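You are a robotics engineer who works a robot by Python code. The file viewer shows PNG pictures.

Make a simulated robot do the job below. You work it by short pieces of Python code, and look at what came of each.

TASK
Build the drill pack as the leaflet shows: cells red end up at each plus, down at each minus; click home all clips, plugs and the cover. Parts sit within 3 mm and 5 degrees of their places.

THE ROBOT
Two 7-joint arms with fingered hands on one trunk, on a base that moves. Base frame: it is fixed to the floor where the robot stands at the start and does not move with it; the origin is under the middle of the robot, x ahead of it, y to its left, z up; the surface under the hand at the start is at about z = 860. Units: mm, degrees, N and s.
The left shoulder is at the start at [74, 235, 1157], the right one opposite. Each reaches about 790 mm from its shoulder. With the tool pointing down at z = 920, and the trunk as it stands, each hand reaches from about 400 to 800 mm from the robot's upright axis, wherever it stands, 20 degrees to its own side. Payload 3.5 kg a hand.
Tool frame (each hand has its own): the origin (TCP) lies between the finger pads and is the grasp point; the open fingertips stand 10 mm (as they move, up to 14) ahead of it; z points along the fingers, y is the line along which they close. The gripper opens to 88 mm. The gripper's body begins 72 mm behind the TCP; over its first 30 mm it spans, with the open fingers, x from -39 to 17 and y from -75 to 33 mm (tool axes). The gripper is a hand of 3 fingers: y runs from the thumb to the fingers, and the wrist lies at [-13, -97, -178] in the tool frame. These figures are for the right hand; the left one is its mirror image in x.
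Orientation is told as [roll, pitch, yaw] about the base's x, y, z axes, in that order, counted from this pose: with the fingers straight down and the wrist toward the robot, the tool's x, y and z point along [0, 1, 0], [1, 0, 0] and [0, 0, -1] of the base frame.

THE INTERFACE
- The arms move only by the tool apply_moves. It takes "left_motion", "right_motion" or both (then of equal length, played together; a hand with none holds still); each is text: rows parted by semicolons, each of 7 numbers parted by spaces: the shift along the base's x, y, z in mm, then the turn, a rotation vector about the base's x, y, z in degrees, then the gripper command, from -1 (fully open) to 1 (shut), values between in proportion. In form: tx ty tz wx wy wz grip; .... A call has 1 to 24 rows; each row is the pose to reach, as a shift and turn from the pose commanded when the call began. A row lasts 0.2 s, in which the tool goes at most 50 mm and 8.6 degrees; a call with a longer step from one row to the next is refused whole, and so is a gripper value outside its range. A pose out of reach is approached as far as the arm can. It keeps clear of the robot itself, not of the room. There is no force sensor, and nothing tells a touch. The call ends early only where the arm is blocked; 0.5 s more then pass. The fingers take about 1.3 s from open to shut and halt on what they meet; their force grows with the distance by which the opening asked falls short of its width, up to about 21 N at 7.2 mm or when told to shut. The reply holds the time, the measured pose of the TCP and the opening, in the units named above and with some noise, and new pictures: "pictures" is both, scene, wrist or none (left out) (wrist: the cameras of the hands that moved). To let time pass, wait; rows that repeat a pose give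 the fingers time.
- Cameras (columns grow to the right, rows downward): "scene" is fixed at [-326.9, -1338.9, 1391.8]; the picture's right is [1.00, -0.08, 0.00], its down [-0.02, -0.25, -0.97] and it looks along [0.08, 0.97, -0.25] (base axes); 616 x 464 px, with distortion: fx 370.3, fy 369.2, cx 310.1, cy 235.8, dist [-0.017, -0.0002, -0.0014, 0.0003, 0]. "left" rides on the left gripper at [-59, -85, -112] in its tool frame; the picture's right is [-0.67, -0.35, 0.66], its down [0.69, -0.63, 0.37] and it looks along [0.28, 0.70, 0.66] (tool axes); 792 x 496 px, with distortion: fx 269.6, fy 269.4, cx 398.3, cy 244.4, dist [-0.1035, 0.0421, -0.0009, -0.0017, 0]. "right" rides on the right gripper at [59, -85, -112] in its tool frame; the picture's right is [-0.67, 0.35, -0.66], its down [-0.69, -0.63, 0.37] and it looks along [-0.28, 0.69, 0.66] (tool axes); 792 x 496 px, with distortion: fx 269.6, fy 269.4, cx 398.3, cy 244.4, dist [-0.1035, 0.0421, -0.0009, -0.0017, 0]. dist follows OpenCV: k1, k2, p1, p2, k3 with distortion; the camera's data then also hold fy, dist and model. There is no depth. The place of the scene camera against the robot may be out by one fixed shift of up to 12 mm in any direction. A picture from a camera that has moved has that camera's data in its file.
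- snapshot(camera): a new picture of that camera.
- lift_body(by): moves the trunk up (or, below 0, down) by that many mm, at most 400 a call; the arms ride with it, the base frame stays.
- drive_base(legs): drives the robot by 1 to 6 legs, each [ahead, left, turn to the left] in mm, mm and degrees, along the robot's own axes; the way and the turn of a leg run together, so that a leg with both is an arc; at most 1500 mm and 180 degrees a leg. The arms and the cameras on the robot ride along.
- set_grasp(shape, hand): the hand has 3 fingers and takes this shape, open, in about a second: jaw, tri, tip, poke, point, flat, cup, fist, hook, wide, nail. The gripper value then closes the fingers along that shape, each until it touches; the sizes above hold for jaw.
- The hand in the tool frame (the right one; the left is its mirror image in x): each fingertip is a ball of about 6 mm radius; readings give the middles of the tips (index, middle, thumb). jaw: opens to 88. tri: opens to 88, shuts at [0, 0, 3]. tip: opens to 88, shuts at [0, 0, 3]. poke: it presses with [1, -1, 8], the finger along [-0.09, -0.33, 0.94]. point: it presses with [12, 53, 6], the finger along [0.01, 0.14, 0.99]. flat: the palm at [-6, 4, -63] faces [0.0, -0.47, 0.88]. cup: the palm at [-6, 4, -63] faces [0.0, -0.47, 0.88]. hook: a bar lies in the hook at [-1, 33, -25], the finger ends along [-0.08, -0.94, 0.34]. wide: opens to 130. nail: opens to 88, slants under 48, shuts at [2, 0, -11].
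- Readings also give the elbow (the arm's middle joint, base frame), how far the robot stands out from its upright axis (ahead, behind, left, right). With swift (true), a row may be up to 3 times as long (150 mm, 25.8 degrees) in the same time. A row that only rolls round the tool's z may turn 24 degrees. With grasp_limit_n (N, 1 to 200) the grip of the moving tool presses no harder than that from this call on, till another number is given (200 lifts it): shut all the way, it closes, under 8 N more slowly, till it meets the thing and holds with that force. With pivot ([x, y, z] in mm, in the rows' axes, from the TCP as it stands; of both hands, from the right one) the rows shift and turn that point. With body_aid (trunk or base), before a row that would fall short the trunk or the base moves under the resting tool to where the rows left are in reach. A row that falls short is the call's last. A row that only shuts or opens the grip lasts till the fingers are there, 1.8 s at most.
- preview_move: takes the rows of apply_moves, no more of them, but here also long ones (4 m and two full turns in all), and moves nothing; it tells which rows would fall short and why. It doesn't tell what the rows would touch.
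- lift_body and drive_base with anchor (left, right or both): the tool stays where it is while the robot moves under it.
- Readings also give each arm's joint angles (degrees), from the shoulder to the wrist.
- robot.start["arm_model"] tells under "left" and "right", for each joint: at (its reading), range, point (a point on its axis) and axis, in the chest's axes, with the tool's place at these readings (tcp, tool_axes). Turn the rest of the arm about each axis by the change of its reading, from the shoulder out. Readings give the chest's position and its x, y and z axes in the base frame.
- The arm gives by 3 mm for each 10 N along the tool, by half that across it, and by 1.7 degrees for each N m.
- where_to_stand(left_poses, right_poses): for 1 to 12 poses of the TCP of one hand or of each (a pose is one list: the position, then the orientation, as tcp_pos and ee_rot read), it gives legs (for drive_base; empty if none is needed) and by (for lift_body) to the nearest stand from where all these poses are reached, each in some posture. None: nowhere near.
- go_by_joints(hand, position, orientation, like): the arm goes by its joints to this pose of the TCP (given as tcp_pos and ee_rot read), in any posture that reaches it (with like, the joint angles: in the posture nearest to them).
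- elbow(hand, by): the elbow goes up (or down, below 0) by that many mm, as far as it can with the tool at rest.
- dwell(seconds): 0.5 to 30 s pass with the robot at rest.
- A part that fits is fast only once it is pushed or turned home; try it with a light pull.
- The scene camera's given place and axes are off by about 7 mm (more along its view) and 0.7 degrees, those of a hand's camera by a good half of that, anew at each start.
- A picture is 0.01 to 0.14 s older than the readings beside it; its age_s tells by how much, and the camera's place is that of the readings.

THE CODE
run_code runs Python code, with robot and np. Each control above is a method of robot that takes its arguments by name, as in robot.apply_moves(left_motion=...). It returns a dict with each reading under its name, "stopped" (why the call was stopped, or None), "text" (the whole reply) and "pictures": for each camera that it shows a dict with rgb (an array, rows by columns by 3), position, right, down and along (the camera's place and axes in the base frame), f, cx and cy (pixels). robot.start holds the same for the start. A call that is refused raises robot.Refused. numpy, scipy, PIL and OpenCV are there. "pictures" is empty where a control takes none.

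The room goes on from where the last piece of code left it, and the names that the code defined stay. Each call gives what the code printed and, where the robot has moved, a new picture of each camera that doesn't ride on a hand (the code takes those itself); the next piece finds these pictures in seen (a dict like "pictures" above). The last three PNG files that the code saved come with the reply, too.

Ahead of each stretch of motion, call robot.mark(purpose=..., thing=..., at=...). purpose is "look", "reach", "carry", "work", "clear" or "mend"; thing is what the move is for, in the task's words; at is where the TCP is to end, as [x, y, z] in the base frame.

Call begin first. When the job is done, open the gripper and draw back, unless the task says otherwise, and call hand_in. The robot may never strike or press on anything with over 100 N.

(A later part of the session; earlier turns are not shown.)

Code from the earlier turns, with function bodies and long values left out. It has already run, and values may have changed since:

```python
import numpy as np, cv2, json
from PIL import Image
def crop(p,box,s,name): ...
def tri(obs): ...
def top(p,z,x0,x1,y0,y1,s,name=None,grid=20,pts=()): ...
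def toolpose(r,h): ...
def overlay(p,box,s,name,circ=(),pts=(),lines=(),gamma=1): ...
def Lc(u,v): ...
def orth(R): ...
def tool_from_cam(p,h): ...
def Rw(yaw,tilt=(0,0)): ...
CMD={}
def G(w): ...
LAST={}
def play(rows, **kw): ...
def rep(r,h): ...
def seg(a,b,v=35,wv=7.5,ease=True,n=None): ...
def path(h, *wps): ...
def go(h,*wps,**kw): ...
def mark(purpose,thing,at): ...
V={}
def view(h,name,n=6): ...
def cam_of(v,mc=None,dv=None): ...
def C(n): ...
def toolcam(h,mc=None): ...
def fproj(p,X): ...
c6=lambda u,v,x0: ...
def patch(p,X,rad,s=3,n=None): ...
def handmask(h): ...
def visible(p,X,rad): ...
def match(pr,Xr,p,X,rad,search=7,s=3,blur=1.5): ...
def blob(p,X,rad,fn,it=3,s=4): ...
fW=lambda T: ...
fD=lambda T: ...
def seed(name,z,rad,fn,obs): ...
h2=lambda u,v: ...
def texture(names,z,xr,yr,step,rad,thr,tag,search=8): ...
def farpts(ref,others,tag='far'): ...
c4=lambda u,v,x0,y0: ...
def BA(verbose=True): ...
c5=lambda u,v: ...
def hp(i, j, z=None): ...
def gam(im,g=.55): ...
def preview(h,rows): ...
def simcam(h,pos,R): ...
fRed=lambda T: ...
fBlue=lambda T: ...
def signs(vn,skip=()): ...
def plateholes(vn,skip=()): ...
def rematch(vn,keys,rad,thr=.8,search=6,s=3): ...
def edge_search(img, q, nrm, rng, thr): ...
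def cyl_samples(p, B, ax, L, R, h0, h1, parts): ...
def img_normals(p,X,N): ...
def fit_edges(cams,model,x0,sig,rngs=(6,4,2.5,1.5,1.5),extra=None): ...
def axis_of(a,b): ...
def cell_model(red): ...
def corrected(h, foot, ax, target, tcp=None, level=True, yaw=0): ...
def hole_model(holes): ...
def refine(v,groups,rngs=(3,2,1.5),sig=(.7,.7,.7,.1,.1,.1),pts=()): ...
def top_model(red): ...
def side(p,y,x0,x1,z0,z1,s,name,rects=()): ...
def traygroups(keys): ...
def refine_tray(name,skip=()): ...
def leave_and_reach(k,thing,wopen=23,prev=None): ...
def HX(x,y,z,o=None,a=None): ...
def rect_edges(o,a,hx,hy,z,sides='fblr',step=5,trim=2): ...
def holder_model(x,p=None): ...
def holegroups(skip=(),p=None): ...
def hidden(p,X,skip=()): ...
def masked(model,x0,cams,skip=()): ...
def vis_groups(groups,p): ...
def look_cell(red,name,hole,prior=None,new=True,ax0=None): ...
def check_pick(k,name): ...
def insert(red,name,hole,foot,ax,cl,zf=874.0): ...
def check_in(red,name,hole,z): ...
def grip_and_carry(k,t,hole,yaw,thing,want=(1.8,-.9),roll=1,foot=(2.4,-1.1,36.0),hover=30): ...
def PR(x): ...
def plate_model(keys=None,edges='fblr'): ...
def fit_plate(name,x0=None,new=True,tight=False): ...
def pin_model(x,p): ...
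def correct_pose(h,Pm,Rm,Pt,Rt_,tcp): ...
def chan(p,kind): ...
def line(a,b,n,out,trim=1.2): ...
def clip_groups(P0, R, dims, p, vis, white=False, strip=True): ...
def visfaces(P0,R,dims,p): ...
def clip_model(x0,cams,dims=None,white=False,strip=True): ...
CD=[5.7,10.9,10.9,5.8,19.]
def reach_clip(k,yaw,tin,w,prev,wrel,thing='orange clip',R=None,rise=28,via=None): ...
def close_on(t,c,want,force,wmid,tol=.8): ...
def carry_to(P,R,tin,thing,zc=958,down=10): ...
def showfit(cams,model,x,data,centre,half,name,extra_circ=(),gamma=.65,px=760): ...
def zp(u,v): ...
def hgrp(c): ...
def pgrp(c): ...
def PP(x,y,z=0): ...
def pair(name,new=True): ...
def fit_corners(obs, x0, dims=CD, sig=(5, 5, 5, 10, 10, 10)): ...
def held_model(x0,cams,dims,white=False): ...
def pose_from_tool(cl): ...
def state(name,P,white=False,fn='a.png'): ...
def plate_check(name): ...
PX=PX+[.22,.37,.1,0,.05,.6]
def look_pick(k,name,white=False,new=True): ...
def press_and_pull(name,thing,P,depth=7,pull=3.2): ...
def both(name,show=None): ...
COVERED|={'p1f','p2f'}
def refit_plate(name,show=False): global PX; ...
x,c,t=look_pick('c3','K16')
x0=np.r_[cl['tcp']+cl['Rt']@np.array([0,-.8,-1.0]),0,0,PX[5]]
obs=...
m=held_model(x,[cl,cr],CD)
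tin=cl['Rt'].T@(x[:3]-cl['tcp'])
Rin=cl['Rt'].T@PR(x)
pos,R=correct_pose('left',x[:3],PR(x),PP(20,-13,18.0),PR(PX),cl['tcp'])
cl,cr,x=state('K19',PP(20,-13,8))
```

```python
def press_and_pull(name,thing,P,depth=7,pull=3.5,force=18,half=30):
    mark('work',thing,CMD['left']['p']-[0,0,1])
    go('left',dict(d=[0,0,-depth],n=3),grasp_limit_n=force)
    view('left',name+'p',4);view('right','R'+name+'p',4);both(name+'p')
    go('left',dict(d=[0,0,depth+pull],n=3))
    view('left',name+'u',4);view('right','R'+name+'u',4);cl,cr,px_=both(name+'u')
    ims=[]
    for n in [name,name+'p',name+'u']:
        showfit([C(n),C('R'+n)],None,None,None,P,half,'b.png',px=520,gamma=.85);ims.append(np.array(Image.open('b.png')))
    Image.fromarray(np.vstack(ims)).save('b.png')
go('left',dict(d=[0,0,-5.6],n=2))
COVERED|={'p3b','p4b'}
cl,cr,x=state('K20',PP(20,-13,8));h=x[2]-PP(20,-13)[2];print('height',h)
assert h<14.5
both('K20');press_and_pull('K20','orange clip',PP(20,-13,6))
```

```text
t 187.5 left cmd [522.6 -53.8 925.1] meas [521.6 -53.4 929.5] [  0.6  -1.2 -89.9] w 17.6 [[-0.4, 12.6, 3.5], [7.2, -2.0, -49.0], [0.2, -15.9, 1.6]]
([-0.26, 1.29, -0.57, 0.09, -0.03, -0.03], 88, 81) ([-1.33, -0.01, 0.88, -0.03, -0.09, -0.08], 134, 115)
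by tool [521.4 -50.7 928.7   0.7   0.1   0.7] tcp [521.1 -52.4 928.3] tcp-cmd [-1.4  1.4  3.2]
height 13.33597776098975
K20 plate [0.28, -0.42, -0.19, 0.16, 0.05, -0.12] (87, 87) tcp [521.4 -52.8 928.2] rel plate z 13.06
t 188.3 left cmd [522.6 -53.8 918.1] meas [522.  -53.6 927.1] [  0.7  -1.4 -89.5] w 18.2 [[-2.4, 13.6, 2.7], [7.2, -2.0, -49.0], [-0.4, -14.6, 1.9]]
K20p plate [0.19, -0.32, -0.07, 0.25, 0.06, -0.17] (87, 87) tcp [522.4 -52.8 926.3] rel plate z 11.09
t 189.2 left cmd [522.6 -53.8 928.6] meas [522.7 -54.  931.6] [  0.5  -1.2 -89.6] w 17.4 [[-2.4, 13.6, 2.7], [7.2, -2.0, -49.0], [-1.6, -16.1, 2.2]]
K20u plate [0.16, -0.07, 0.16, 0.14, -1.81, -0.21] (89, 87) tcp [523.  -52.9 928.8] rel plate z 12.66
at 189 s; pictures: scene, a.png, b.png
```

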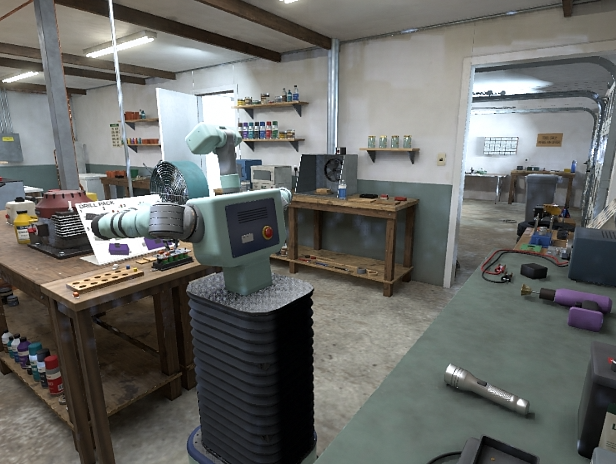

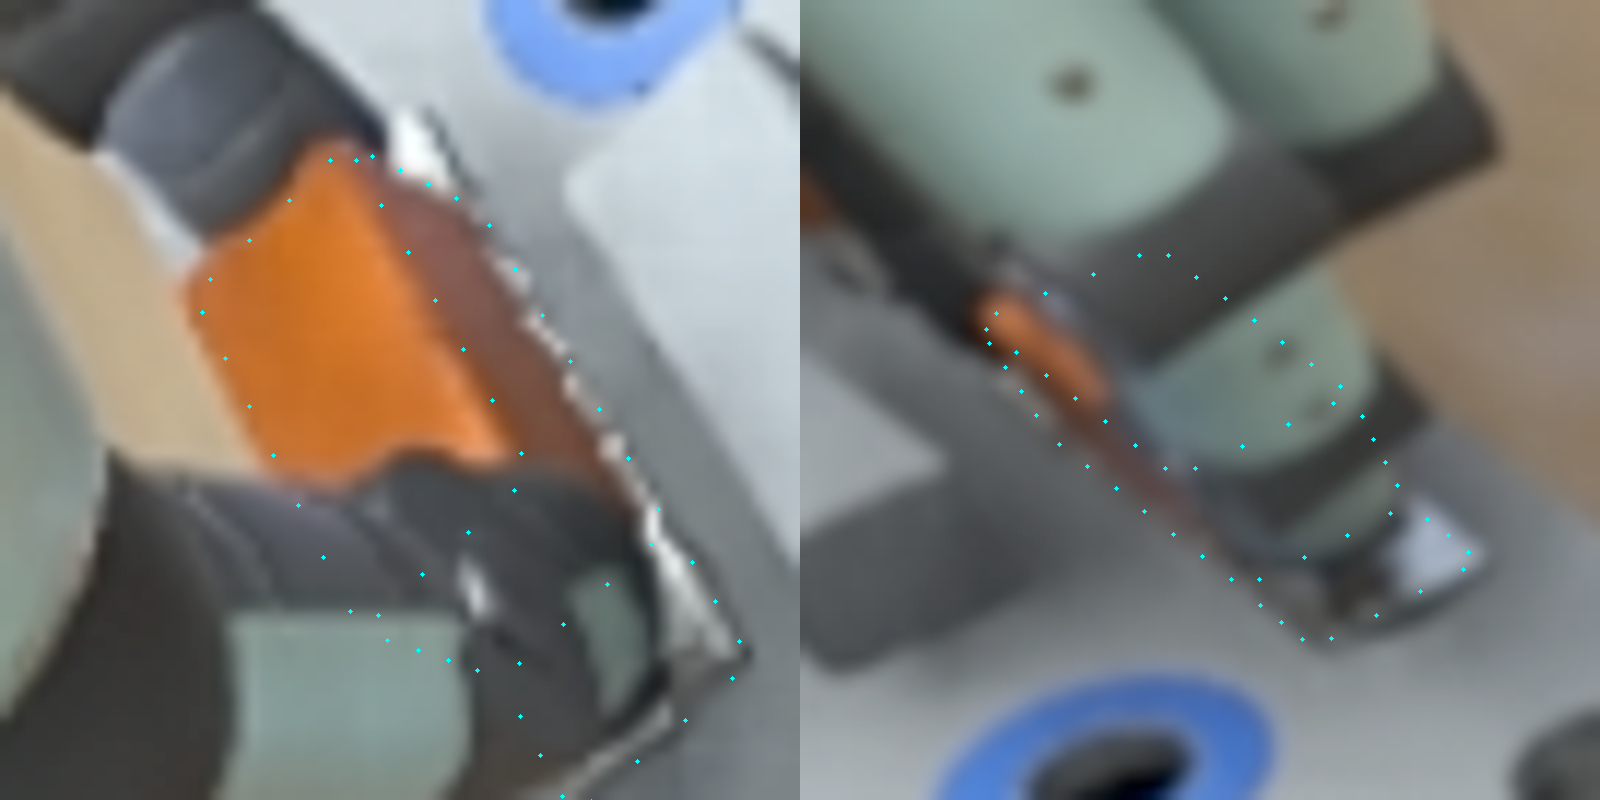

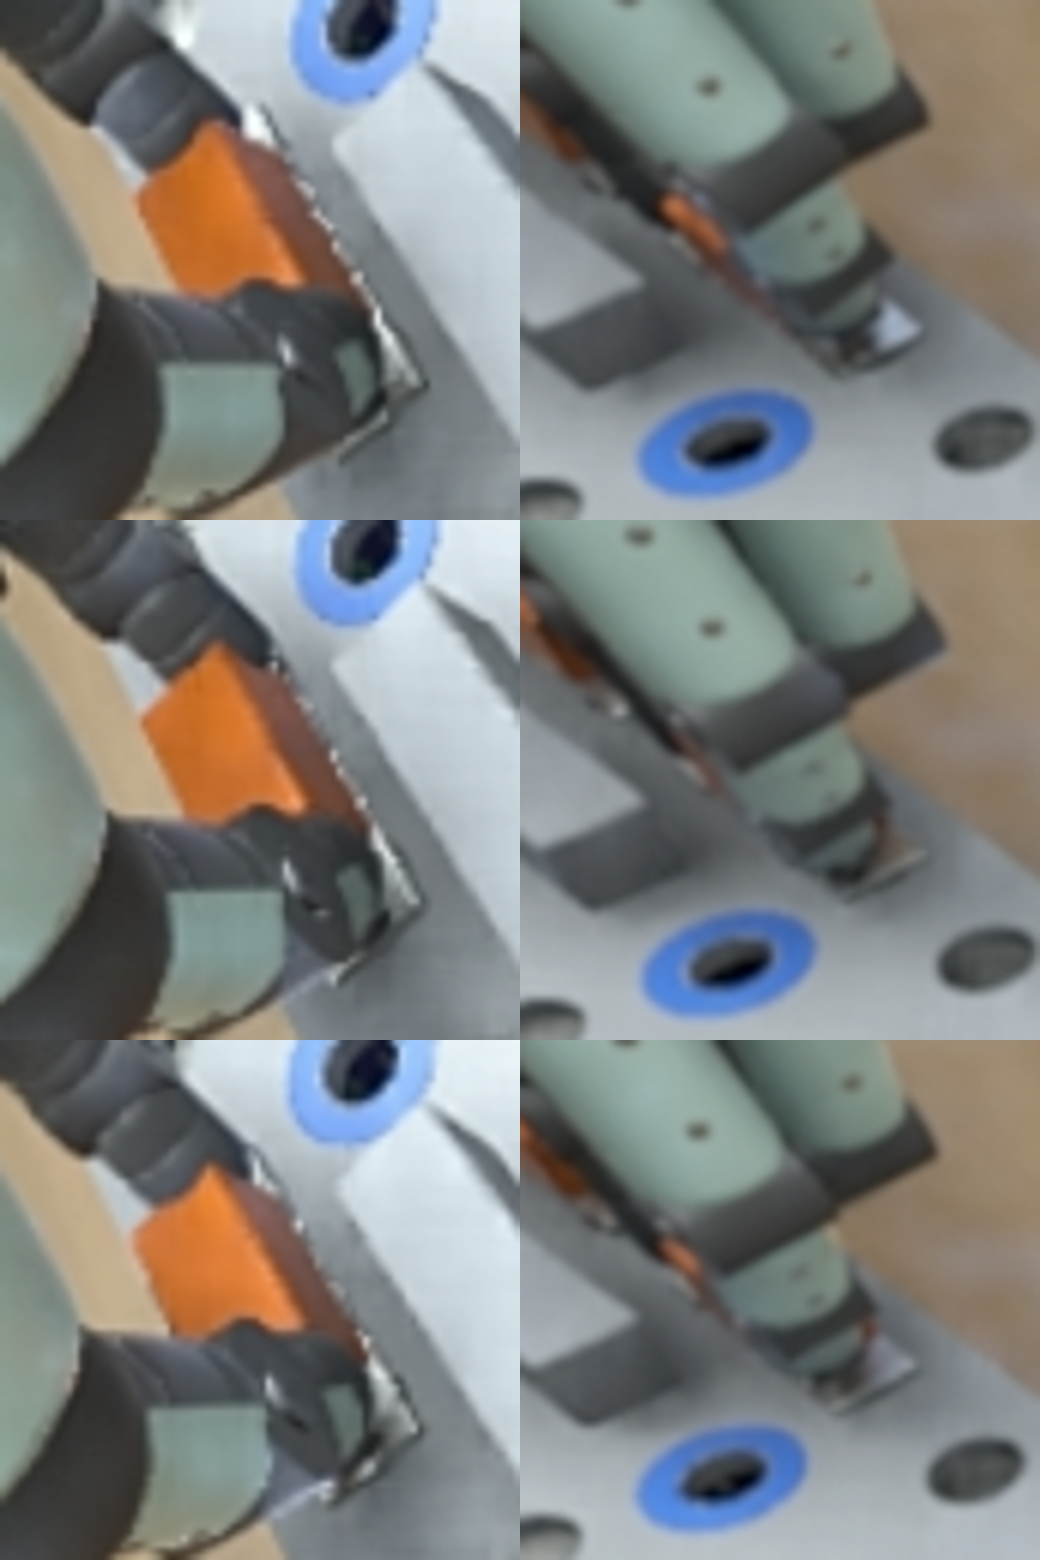

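```python
go('left',dict(d=[0,0,-3.0],n=1))
reach_clip('c4',-2,[.3,-.8,-1.9],37,'orange clip',29)
x,c,t=look_pick('c4','K21')
view('right','RK21',6);px_,cr=plate_check('RK21');crop(cr,(0,120,330,400),3.5,'a.png')
```

```text
t 189.8 left cmd [522.6 -53.8 925.6] meas [523.4 -54.1 928.1] [  0.6  -1.3 -89.7] w 17.4 [[-2.4, 13.6, 2.7], [7.2, -2.0, -49.0], [-1.6, -16.1, 2.2]]
t 191.5 left cmd [522.6 -53.8 953.6] meas [521.5 -53.  954.6] [  0.4  -1.3 -89.9] w 26.8 [[0.4, 20.8, 3.4], [7.4, -3.3, -40.0], [0.1, -21.0, 3.2]]
t 195.9 left cmd [453.8 379.6 875.8] meas [452.1 379.5 877.4] [-0.2 -0.2 -2. ] w 34.8 [[0.3, 23.4, 4.1], [7.4, -3.3, -40.0], [0.0, -25.0, 3.4]]
clip [452.4 381.8 878.3  -0.    0.  -92.3] (36, 30) shift [ 0.1  1.1 -0.2 -0.   0.  -0.3] in tool [ 1.5 -0.2 -1.3] tcp [452.5 380.3 877.1] yaw [-0.1 -0.3 -2.1]
plate [501.75, -38.77, 915.45, 0.43, 0.11, 0.93] (90, 86)
at 196 s; pictures: scene, b.png, a.png
```

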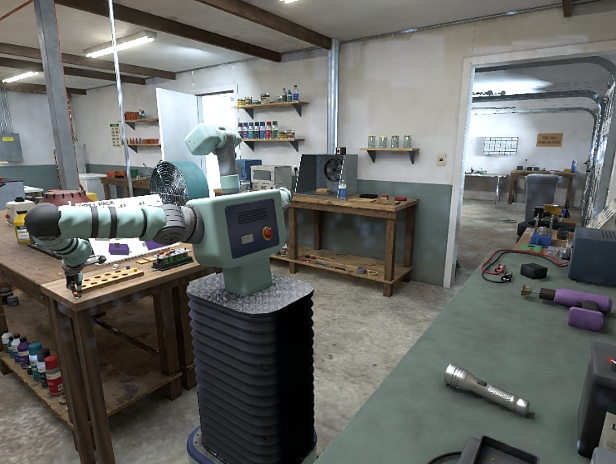

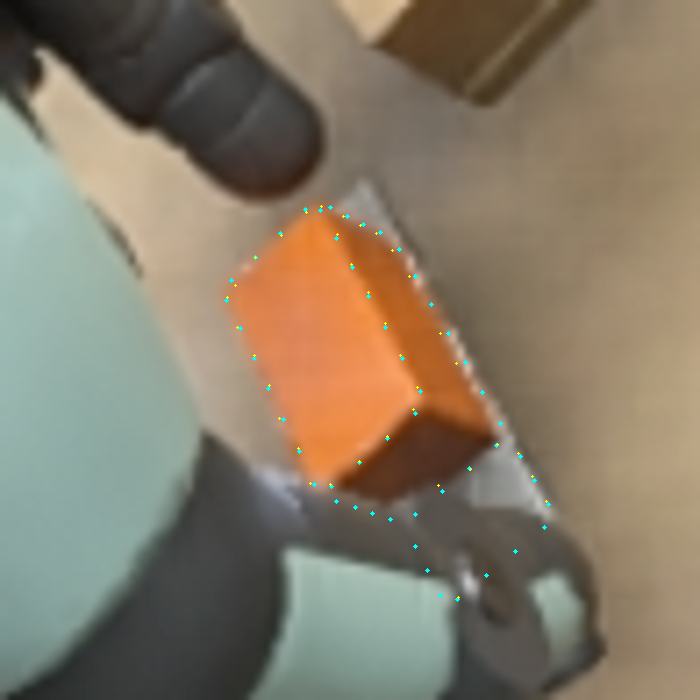

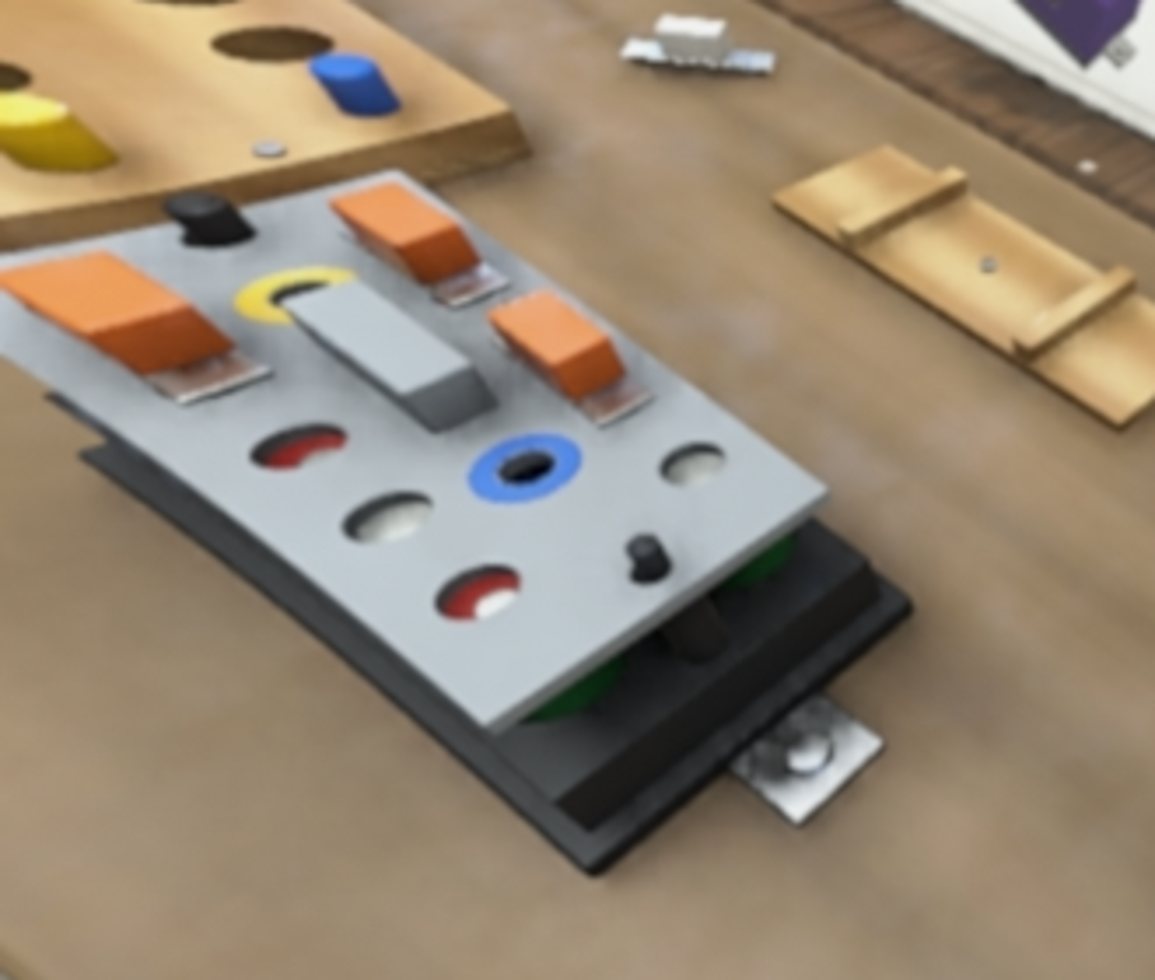

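```python
PX=np.r_[PX[:3]+[0,-.3,-.05],PX[3:]+[0,-.1,.04]]
close_on(t,c,[.2,-.8,-1.3],12,32)
assert 15<LAST['r']['left_gripper_width']<24
carry_to(PP(-20,-13,22),Rw(PX[5]-90.5,(.5,-.8)),[0.2,-1.7,-.8],'orange clip')
cl,cr=pair('K22')
x0=np.r_[cl['tcp']+cl['Rt']@np.array([0.2,-1.8,-.8]),0,0,PX[5]]
showfit([cl,cr],None,None,None,x0[:3]+[0,0,-8],28,'a.png',px=800,gamma=.8)
```

```text
t 197.5 left cmd [454.5 380.7 875.8] meas [452.9 380.2 878.2] [-0.2 -0.2 -2. ] w 14.7 [[-0.1, 11.6, 3.4], [6.9, -3.0, -44.7], [0.0, -17.2, 3.2]]
Traceback (most recent call last):
  File "code79", line 3, in <module>
    assert 15<LAST['r']['left_gripper_width']<24
           ^^^^^^^^^^^^^^^^^^^^^^^^^^^^^^^^^^^^^
AssertionError
at 197 s; pictures: scene
```

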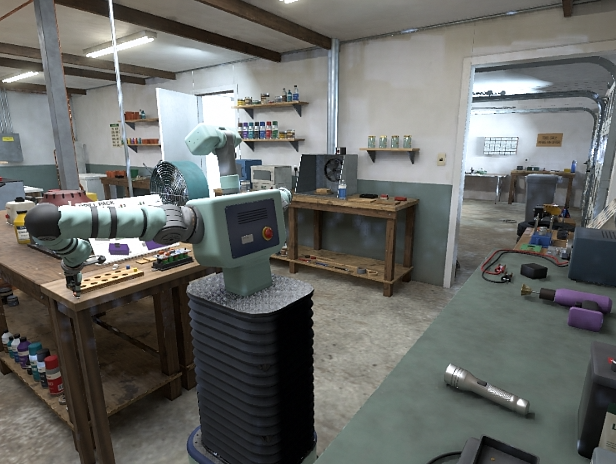

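```python
view('left','K22a');showfit([C('K22a'),C('K17')][:1],None,None,None,x[:3]-[0,0,5],34,'b.png',px=700,gamma=.85)
```

```text
at 197 s; pictures: b.png
```

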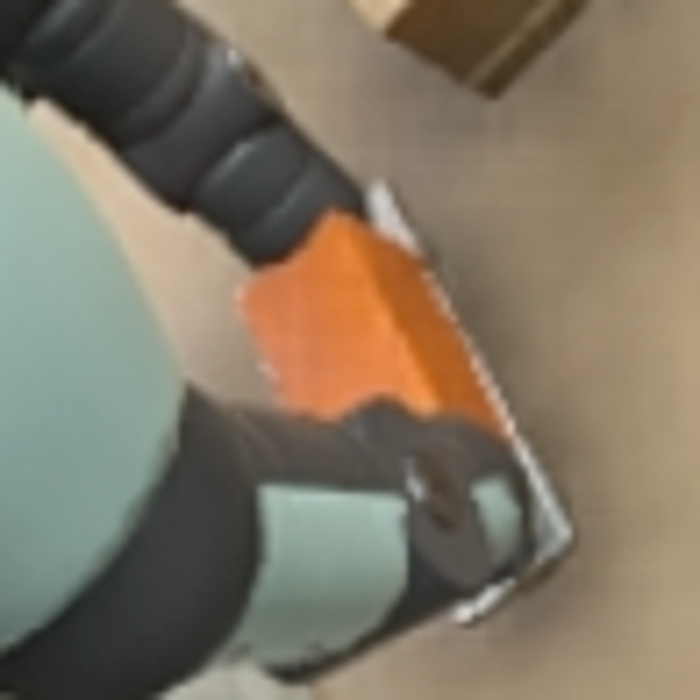

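```python
carry_to(PP(-20,-13,22),Rw(PX[5]-90.5,(.5,-.8)),[0.2,-2.3,-.8],'orange clip')
cl,cr=pair('K22')
x0=np.r_[cl['tcp']+cl['Rt']@np.array([0.2,-2.3,-.8]),0,0,PX[5]]
showfit([cl,cr],None,None,None,x0[:3]+[0,0,-8],28,'a.png',px=800,gamma=.8)
```

```text
t 202.1 left cmd [482.6 -55.3 935. ] meas [483.  -56.6 936.3] [  0.4  -1.  -89.6] w 13.7 [[-0.1, 11.6, 3.4], [6.9, -3.4, -48.7], [0.0, -17.2, 3.2]]
([-0.29, -0.79, 0.2, 0.09, -0.06, -0.21], 60, 58) ([-0.8, -0.4, 0.32, -0.05, 0.06, -0.11], 119, 113)
at 202 s; pictures: scene, a.png
```

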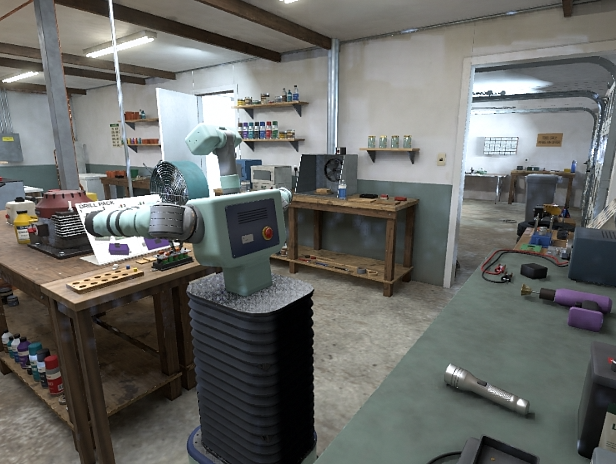

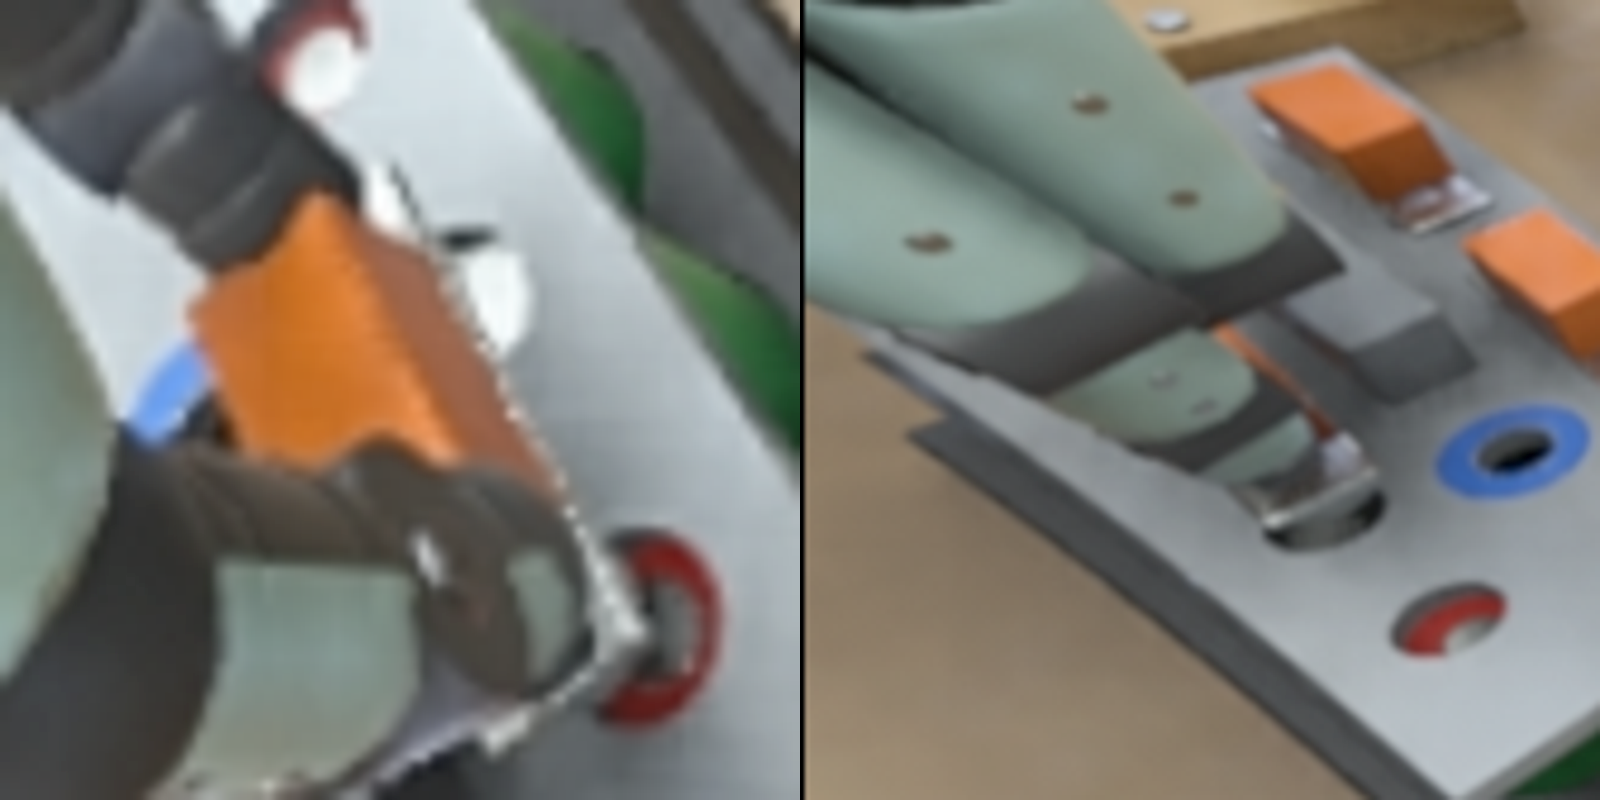

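```python
obs=[(cl,(-1,'t',-1),zp(318,190)),(cl,(1,'t',-1),zp(187,315)),(cl,(-1,'s',-1),zp(385,165)),(cl,(-1,'s',1),zp(643,632)),(cl,(1,'s',1),zp(490,755)),
(cr,(-1,'s',-1),zp(1262,522)),(cr,(1,'s',-1),zp(1376,474))]
x=fit_corners(obs,x0,sig=(5,5,5,5,8,5))
m=held_model(x,[cl,cr],CD)
showfit([cl,cr],m,x,None,x0[:3]+[0,0,-8],28,'a.png',px=800,gamma=.8,extra_circ=[(x[:3]+PR(x)@np.array([0,s_*13,-17]),5,PR(x)[:,2]) for s_ in(1,-1)])
print('feet',x[:3]+PR(x)@np.array([0,0,-17]),'target',PP(-20,-13),PX[5],'in tool',cl['Rt'].T@(x[:3]-cl['tcp']))
```

```text
corners [483.12, -52.49, 936.23, 2.69, 0.8, 0.01] [ 0.1  0.2  0.5 -0.1  0.1 -0.5 -0.3 -0.1  0.1  0.1 -0.1  0.   0.3 -0.8]
feet [482.9 -51.7 919.3] target [482.  -52.1 915.5] 0.9289633167227904 in tool [ 1.  -2.3 -0.3]
at 202 s; pictures: a.png
```

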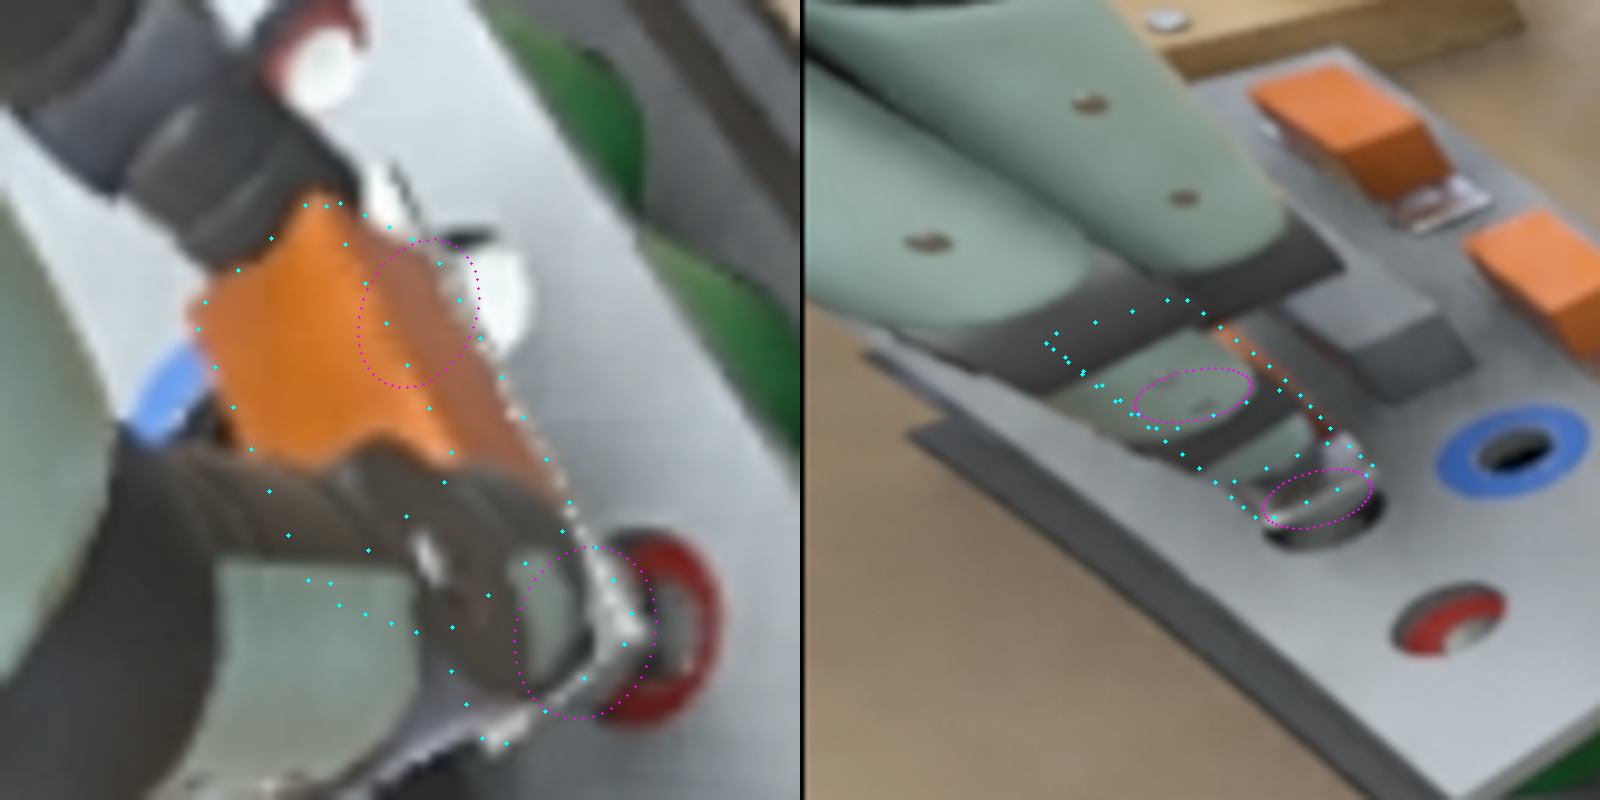

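```python
def seat_clip(name,x,cl,px,py,holes,thing,white=False,Rt_=None):
    global tin,Rin
    tin=cl['Rt'].T@(x[:3]-cl['tcp']);Rin=cl['Rt'].T@PR(x)
    pos,R=correct_pose('left',x[:3],PR(x),PP(px,py,18.2),PR(PX) if Rt_ is None else Rt_,cl['tcp'])
    go('left',dict(p=pos,R=R,n=2))
    cl,cr,x=state(name+'a',PP(px,py,8),white,'c.png');e=PP(px,py)-x[:3];print('off',-e)
    assert np.linalg.norm(e[:2])<1.6
    go('left',dict(d=[e[0],e[1],-1],n=1),dict(d=[0,0,e[2]+12.4+1],n=2))
    COVERED.update(holes)
    cl,cr,x=state(name,PP(px,py,8),white);h=x[2]-PP(px,py)[2];print('height',h)
    assert h<14.5
    both(name);press_and_pull(name,thing,PP(px,py,6),pull=3.8,half=36 if white else 30)
seat_clip('K23',x,cl,-20,-13,{'p3f','p4f'},'orange clip')
```

```text
t 202.9 left cmd [481.6 -55.  932.5] meas [480.9 -54.8 934.5] [  0.7  -3.2 -88.5] w 13.7 [[-0.1, 11.6, 3.4], [6.9, -3.4, -48.7], [0.0, -17.2, 3.2]]
([0.33, 0.05, 0.77, 0.07, -0.08, -0.14], 57, 55) ([-0.88, -0.19, 0.41, -0.04, 0.06, -0.09], 118, 111)
by tool [481.6 -51.6 933.9   0.5   0.4   0.8] tcp [480.7 -53.9 933.7] tcp-cmd [-1.   1.1  1.1]
off [-0.4  0.4 18.3]
t 203.7 left cmd [482.  -55.4 926.6] meas [481.4 -56.7 930.1] [  0.5  -3.2 -88.5] w 13.7 [[-0.1, 11.6, 3.4], [6.9, -3.4, -48.7], [0.0, -17.2, 3.2]]
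([-0.03, 1.35, -1.07, 0.05, 0.01, -0.12], 54, 48) ([-1.81, 0.36, 0.15, -0.03, -0.18, -0.2], 111, 80)
by tool [482.1 -52.7 928.5   0.5   0.4   0.8] tcp [481.2 -55.  928.3] tcp-cmd [-0.9  0.5  1.7]
height 12.999933627977157
K23 plate [0.38, -0.3, 0.2, 0.39, -0.55, 0.46] (68, 66) tcp [480.7 -55.1 929.6] rel plate z 14.17
t 204.4 left cmd [482.  -55.4 919.6] meas [483.  -55.  929.7] [  0.8  -3.1 -88.3] w 13.7 [[-2.6, 12.7, 3.1], [7.3, -2.6, -50.1], [-0.5, -14.5, 2.3]]
K23p plate [-0.04, -0.61, 0.15, 0.38, -0.62, 0.03] (68, 67) tcp [481.4 -54.1 927.9] rel plate z 12.49
t 205.4 left cmd [482.  -55.4 930.4] meas [481.9 -55.  931.7] [  0.7  -3.1 -88.5] w 13.3 [[-1.6, 11.9, 3.9], [7.3, -2.6, -50.1], [-1.1, -16.2, 2.3]]
K23u plate [-0.0, -0.26, 2.25, 0.02, 0.05, 0.05] (69, 68) tcp [481.4 -53.9 931.7] rel plate z 13.88
at 205 s; pictures: scene, c.png, a.png, b.png
```

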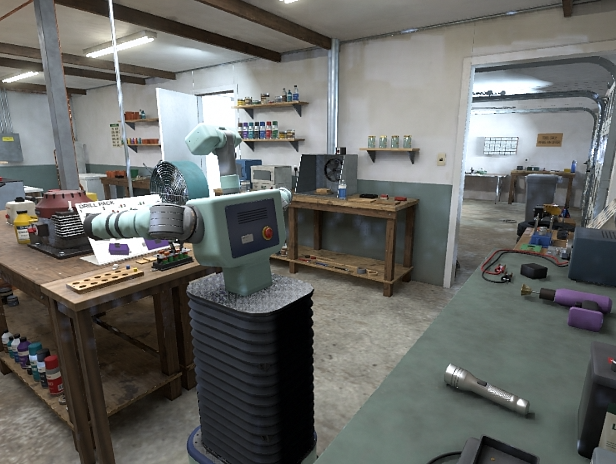

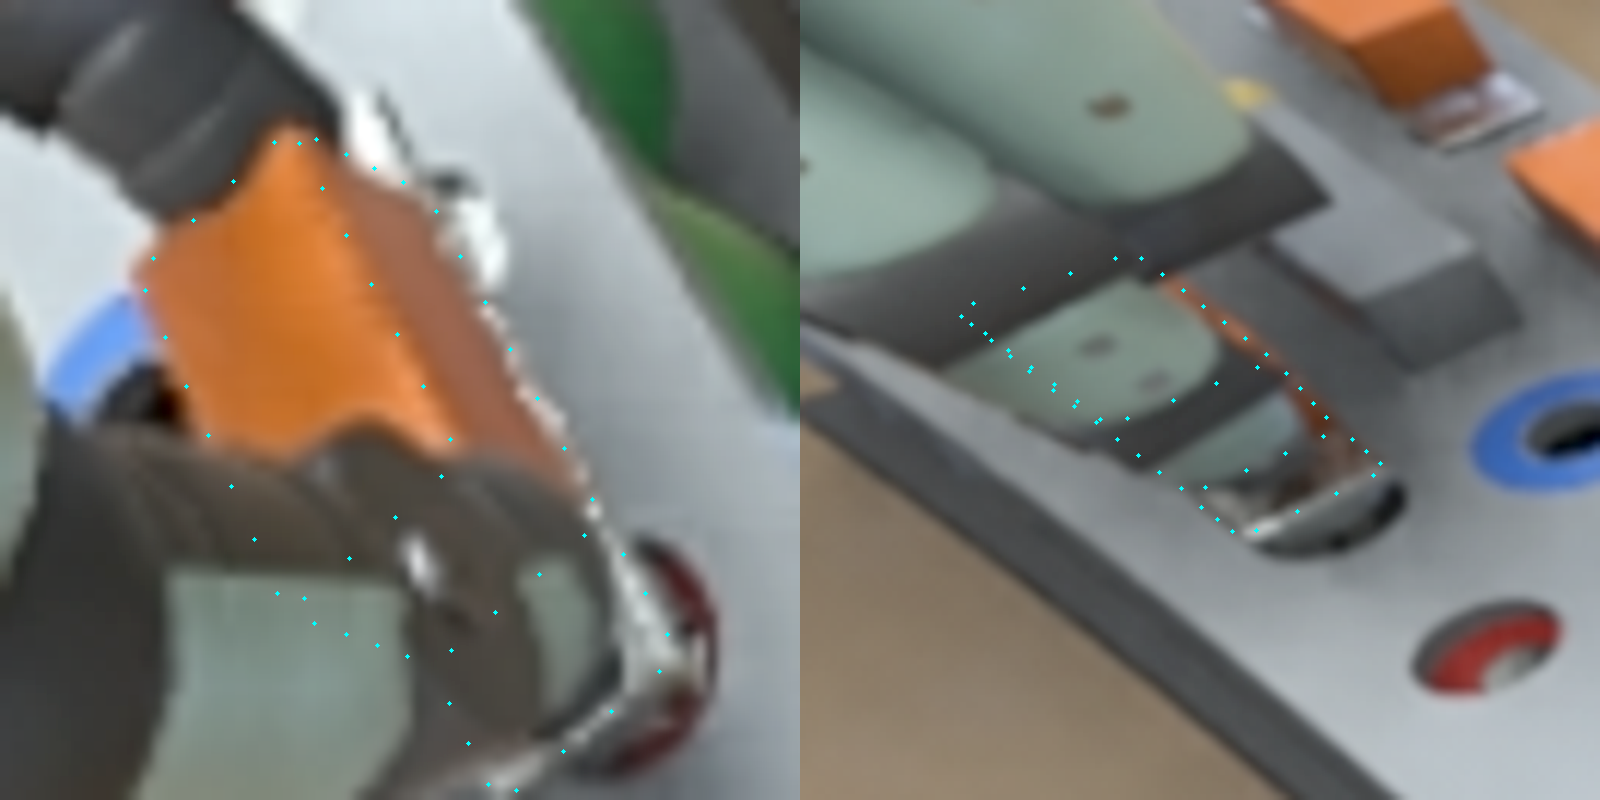

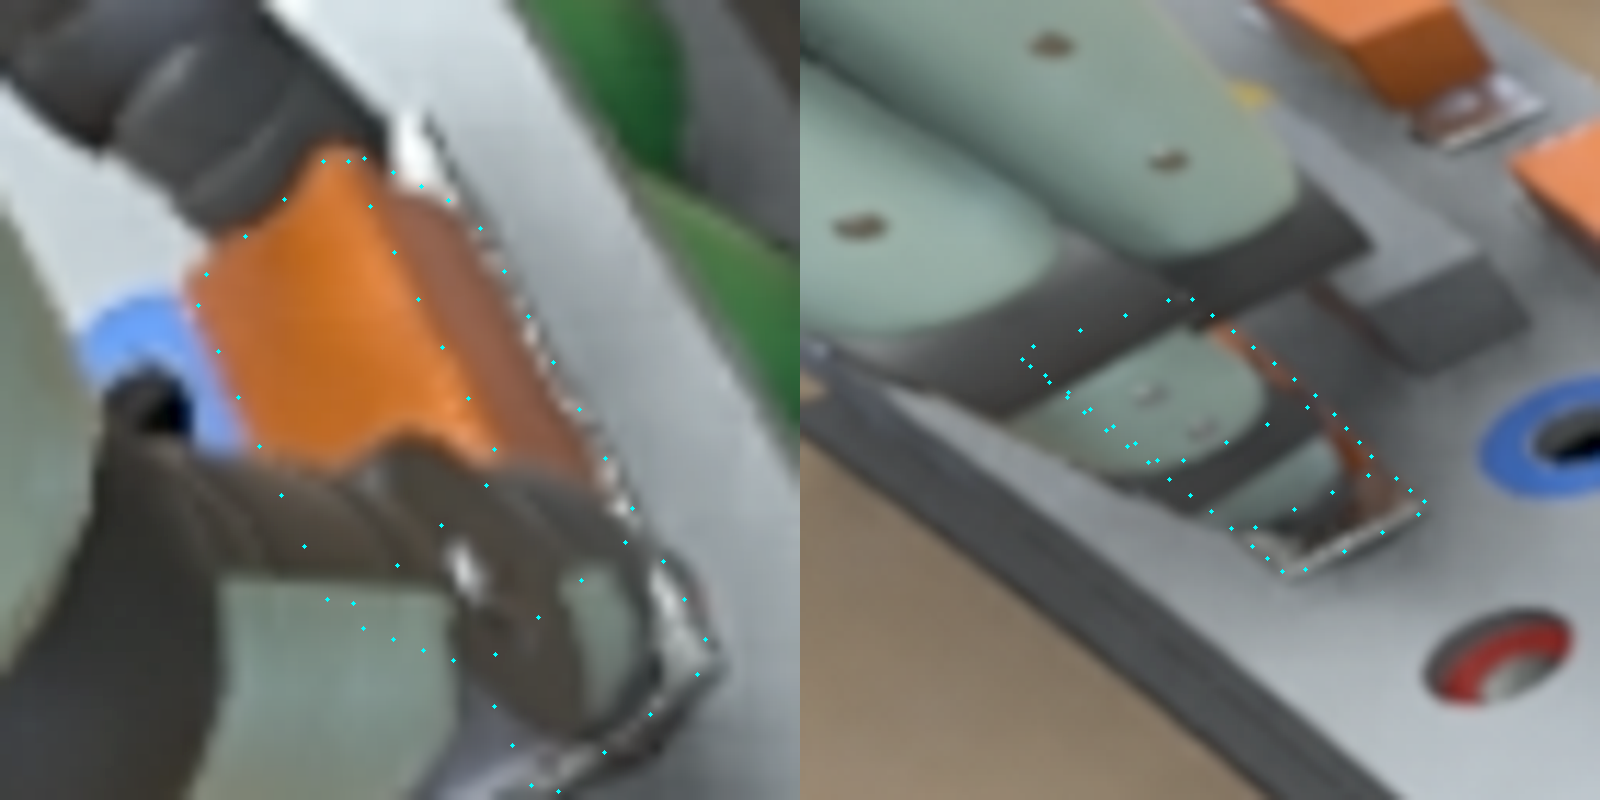

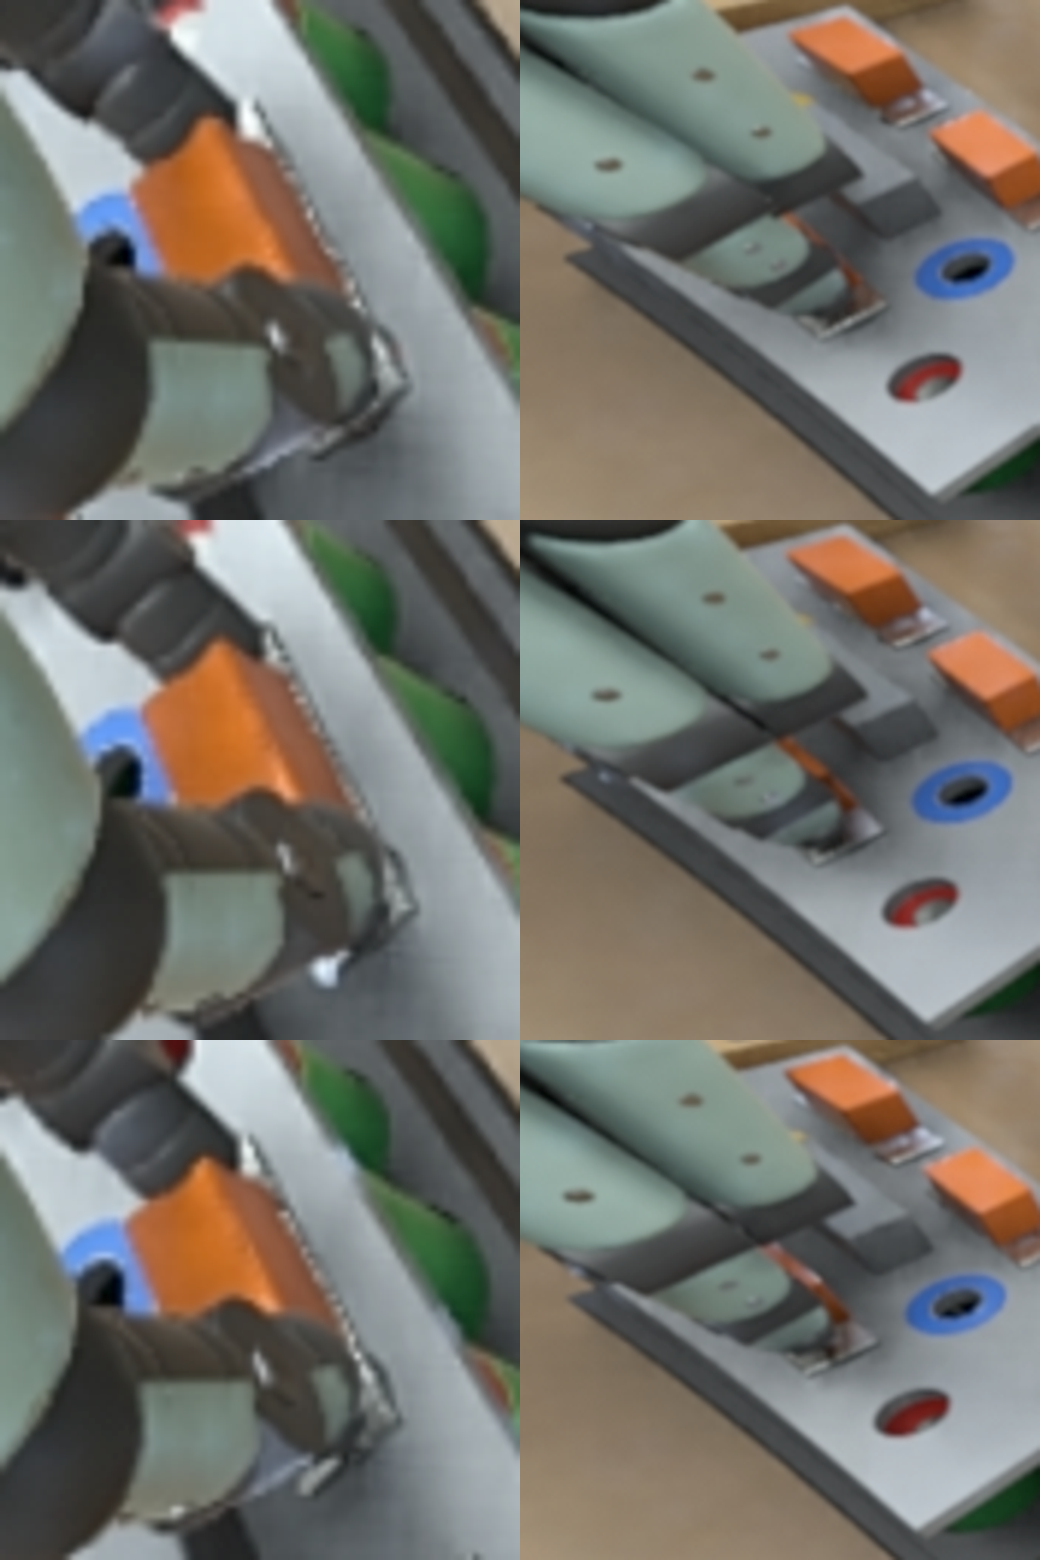

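```python
import inspect
view('left','W0',4);view('right','RW0',4)
Image.fromarray(V['W0']['rgb']).resize((1584,992),Image.BICUBIC).save('a.png')
Image.fromarray(V['RW0']['rgb']).resize((1584,992),Image.BICUBIC).save('b.png')
s=robot.snapshot(camera='scene');print(type(s),list(s.keys()) if isinstance(s,dict) else '')
print(LAST['r']['text'])
```

```text
<class 'dict'> ['stopped', 'text', 'taken', 'pictures']
time_s: 205.4
left_tcp_pos: [-777.9, 280.2, 931.7]
left_ee_rot: [0.7, -3.1, 50.2]
left_gripper_width: 13.3
left_shape: tip
left_fingertips: [[-1.6, 11.9, 3.9], [7.3, -2.6, -50.1], [-1.1, -16.2, 2.3]]
left_joint angles: [84.3, 36.5, -70.7, 91.0, 112.3, -58.9, -7.3]
left_elbow: [-935.8, -74.5, 1120.4]
right_tcp_pos: [-720.1, 462.5, 955.6]
right_ee_rot: [30.3, 0.0, 148.6]
right_gripper_width: 87.6
right_shape: jaw
right_fingertips: [[5.4, 48.8, 2.0], [-9.7, 50.0, 3.2], [-0.1, -50.1, 1.2]]
right_joint angles: [64.1, 77.8, -59.5, 100.1, -94.8, 42.7, -158.4]
right_elbow: [-301.5, 444.1, 1144.9]
left joints allow a turn about the tool's z of: [100.0, -140.0]
trunk travel left (down, up): [-225.0, 230.0]
robot x, y, heading: [-452.5, -79.4, 138.8]
stands out: [627.0, 247.0, 370.0, 562.0]
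chest position: [-465.7, -66.5, 1146.0]
chest axes: [[-0.7442, 0.6519, -0.1454], [-0.659, -0.7521, 0.0011], [-0.1087, 0.0966, 0.9894]]
at 205 s; pictures: a.png, b.png
```

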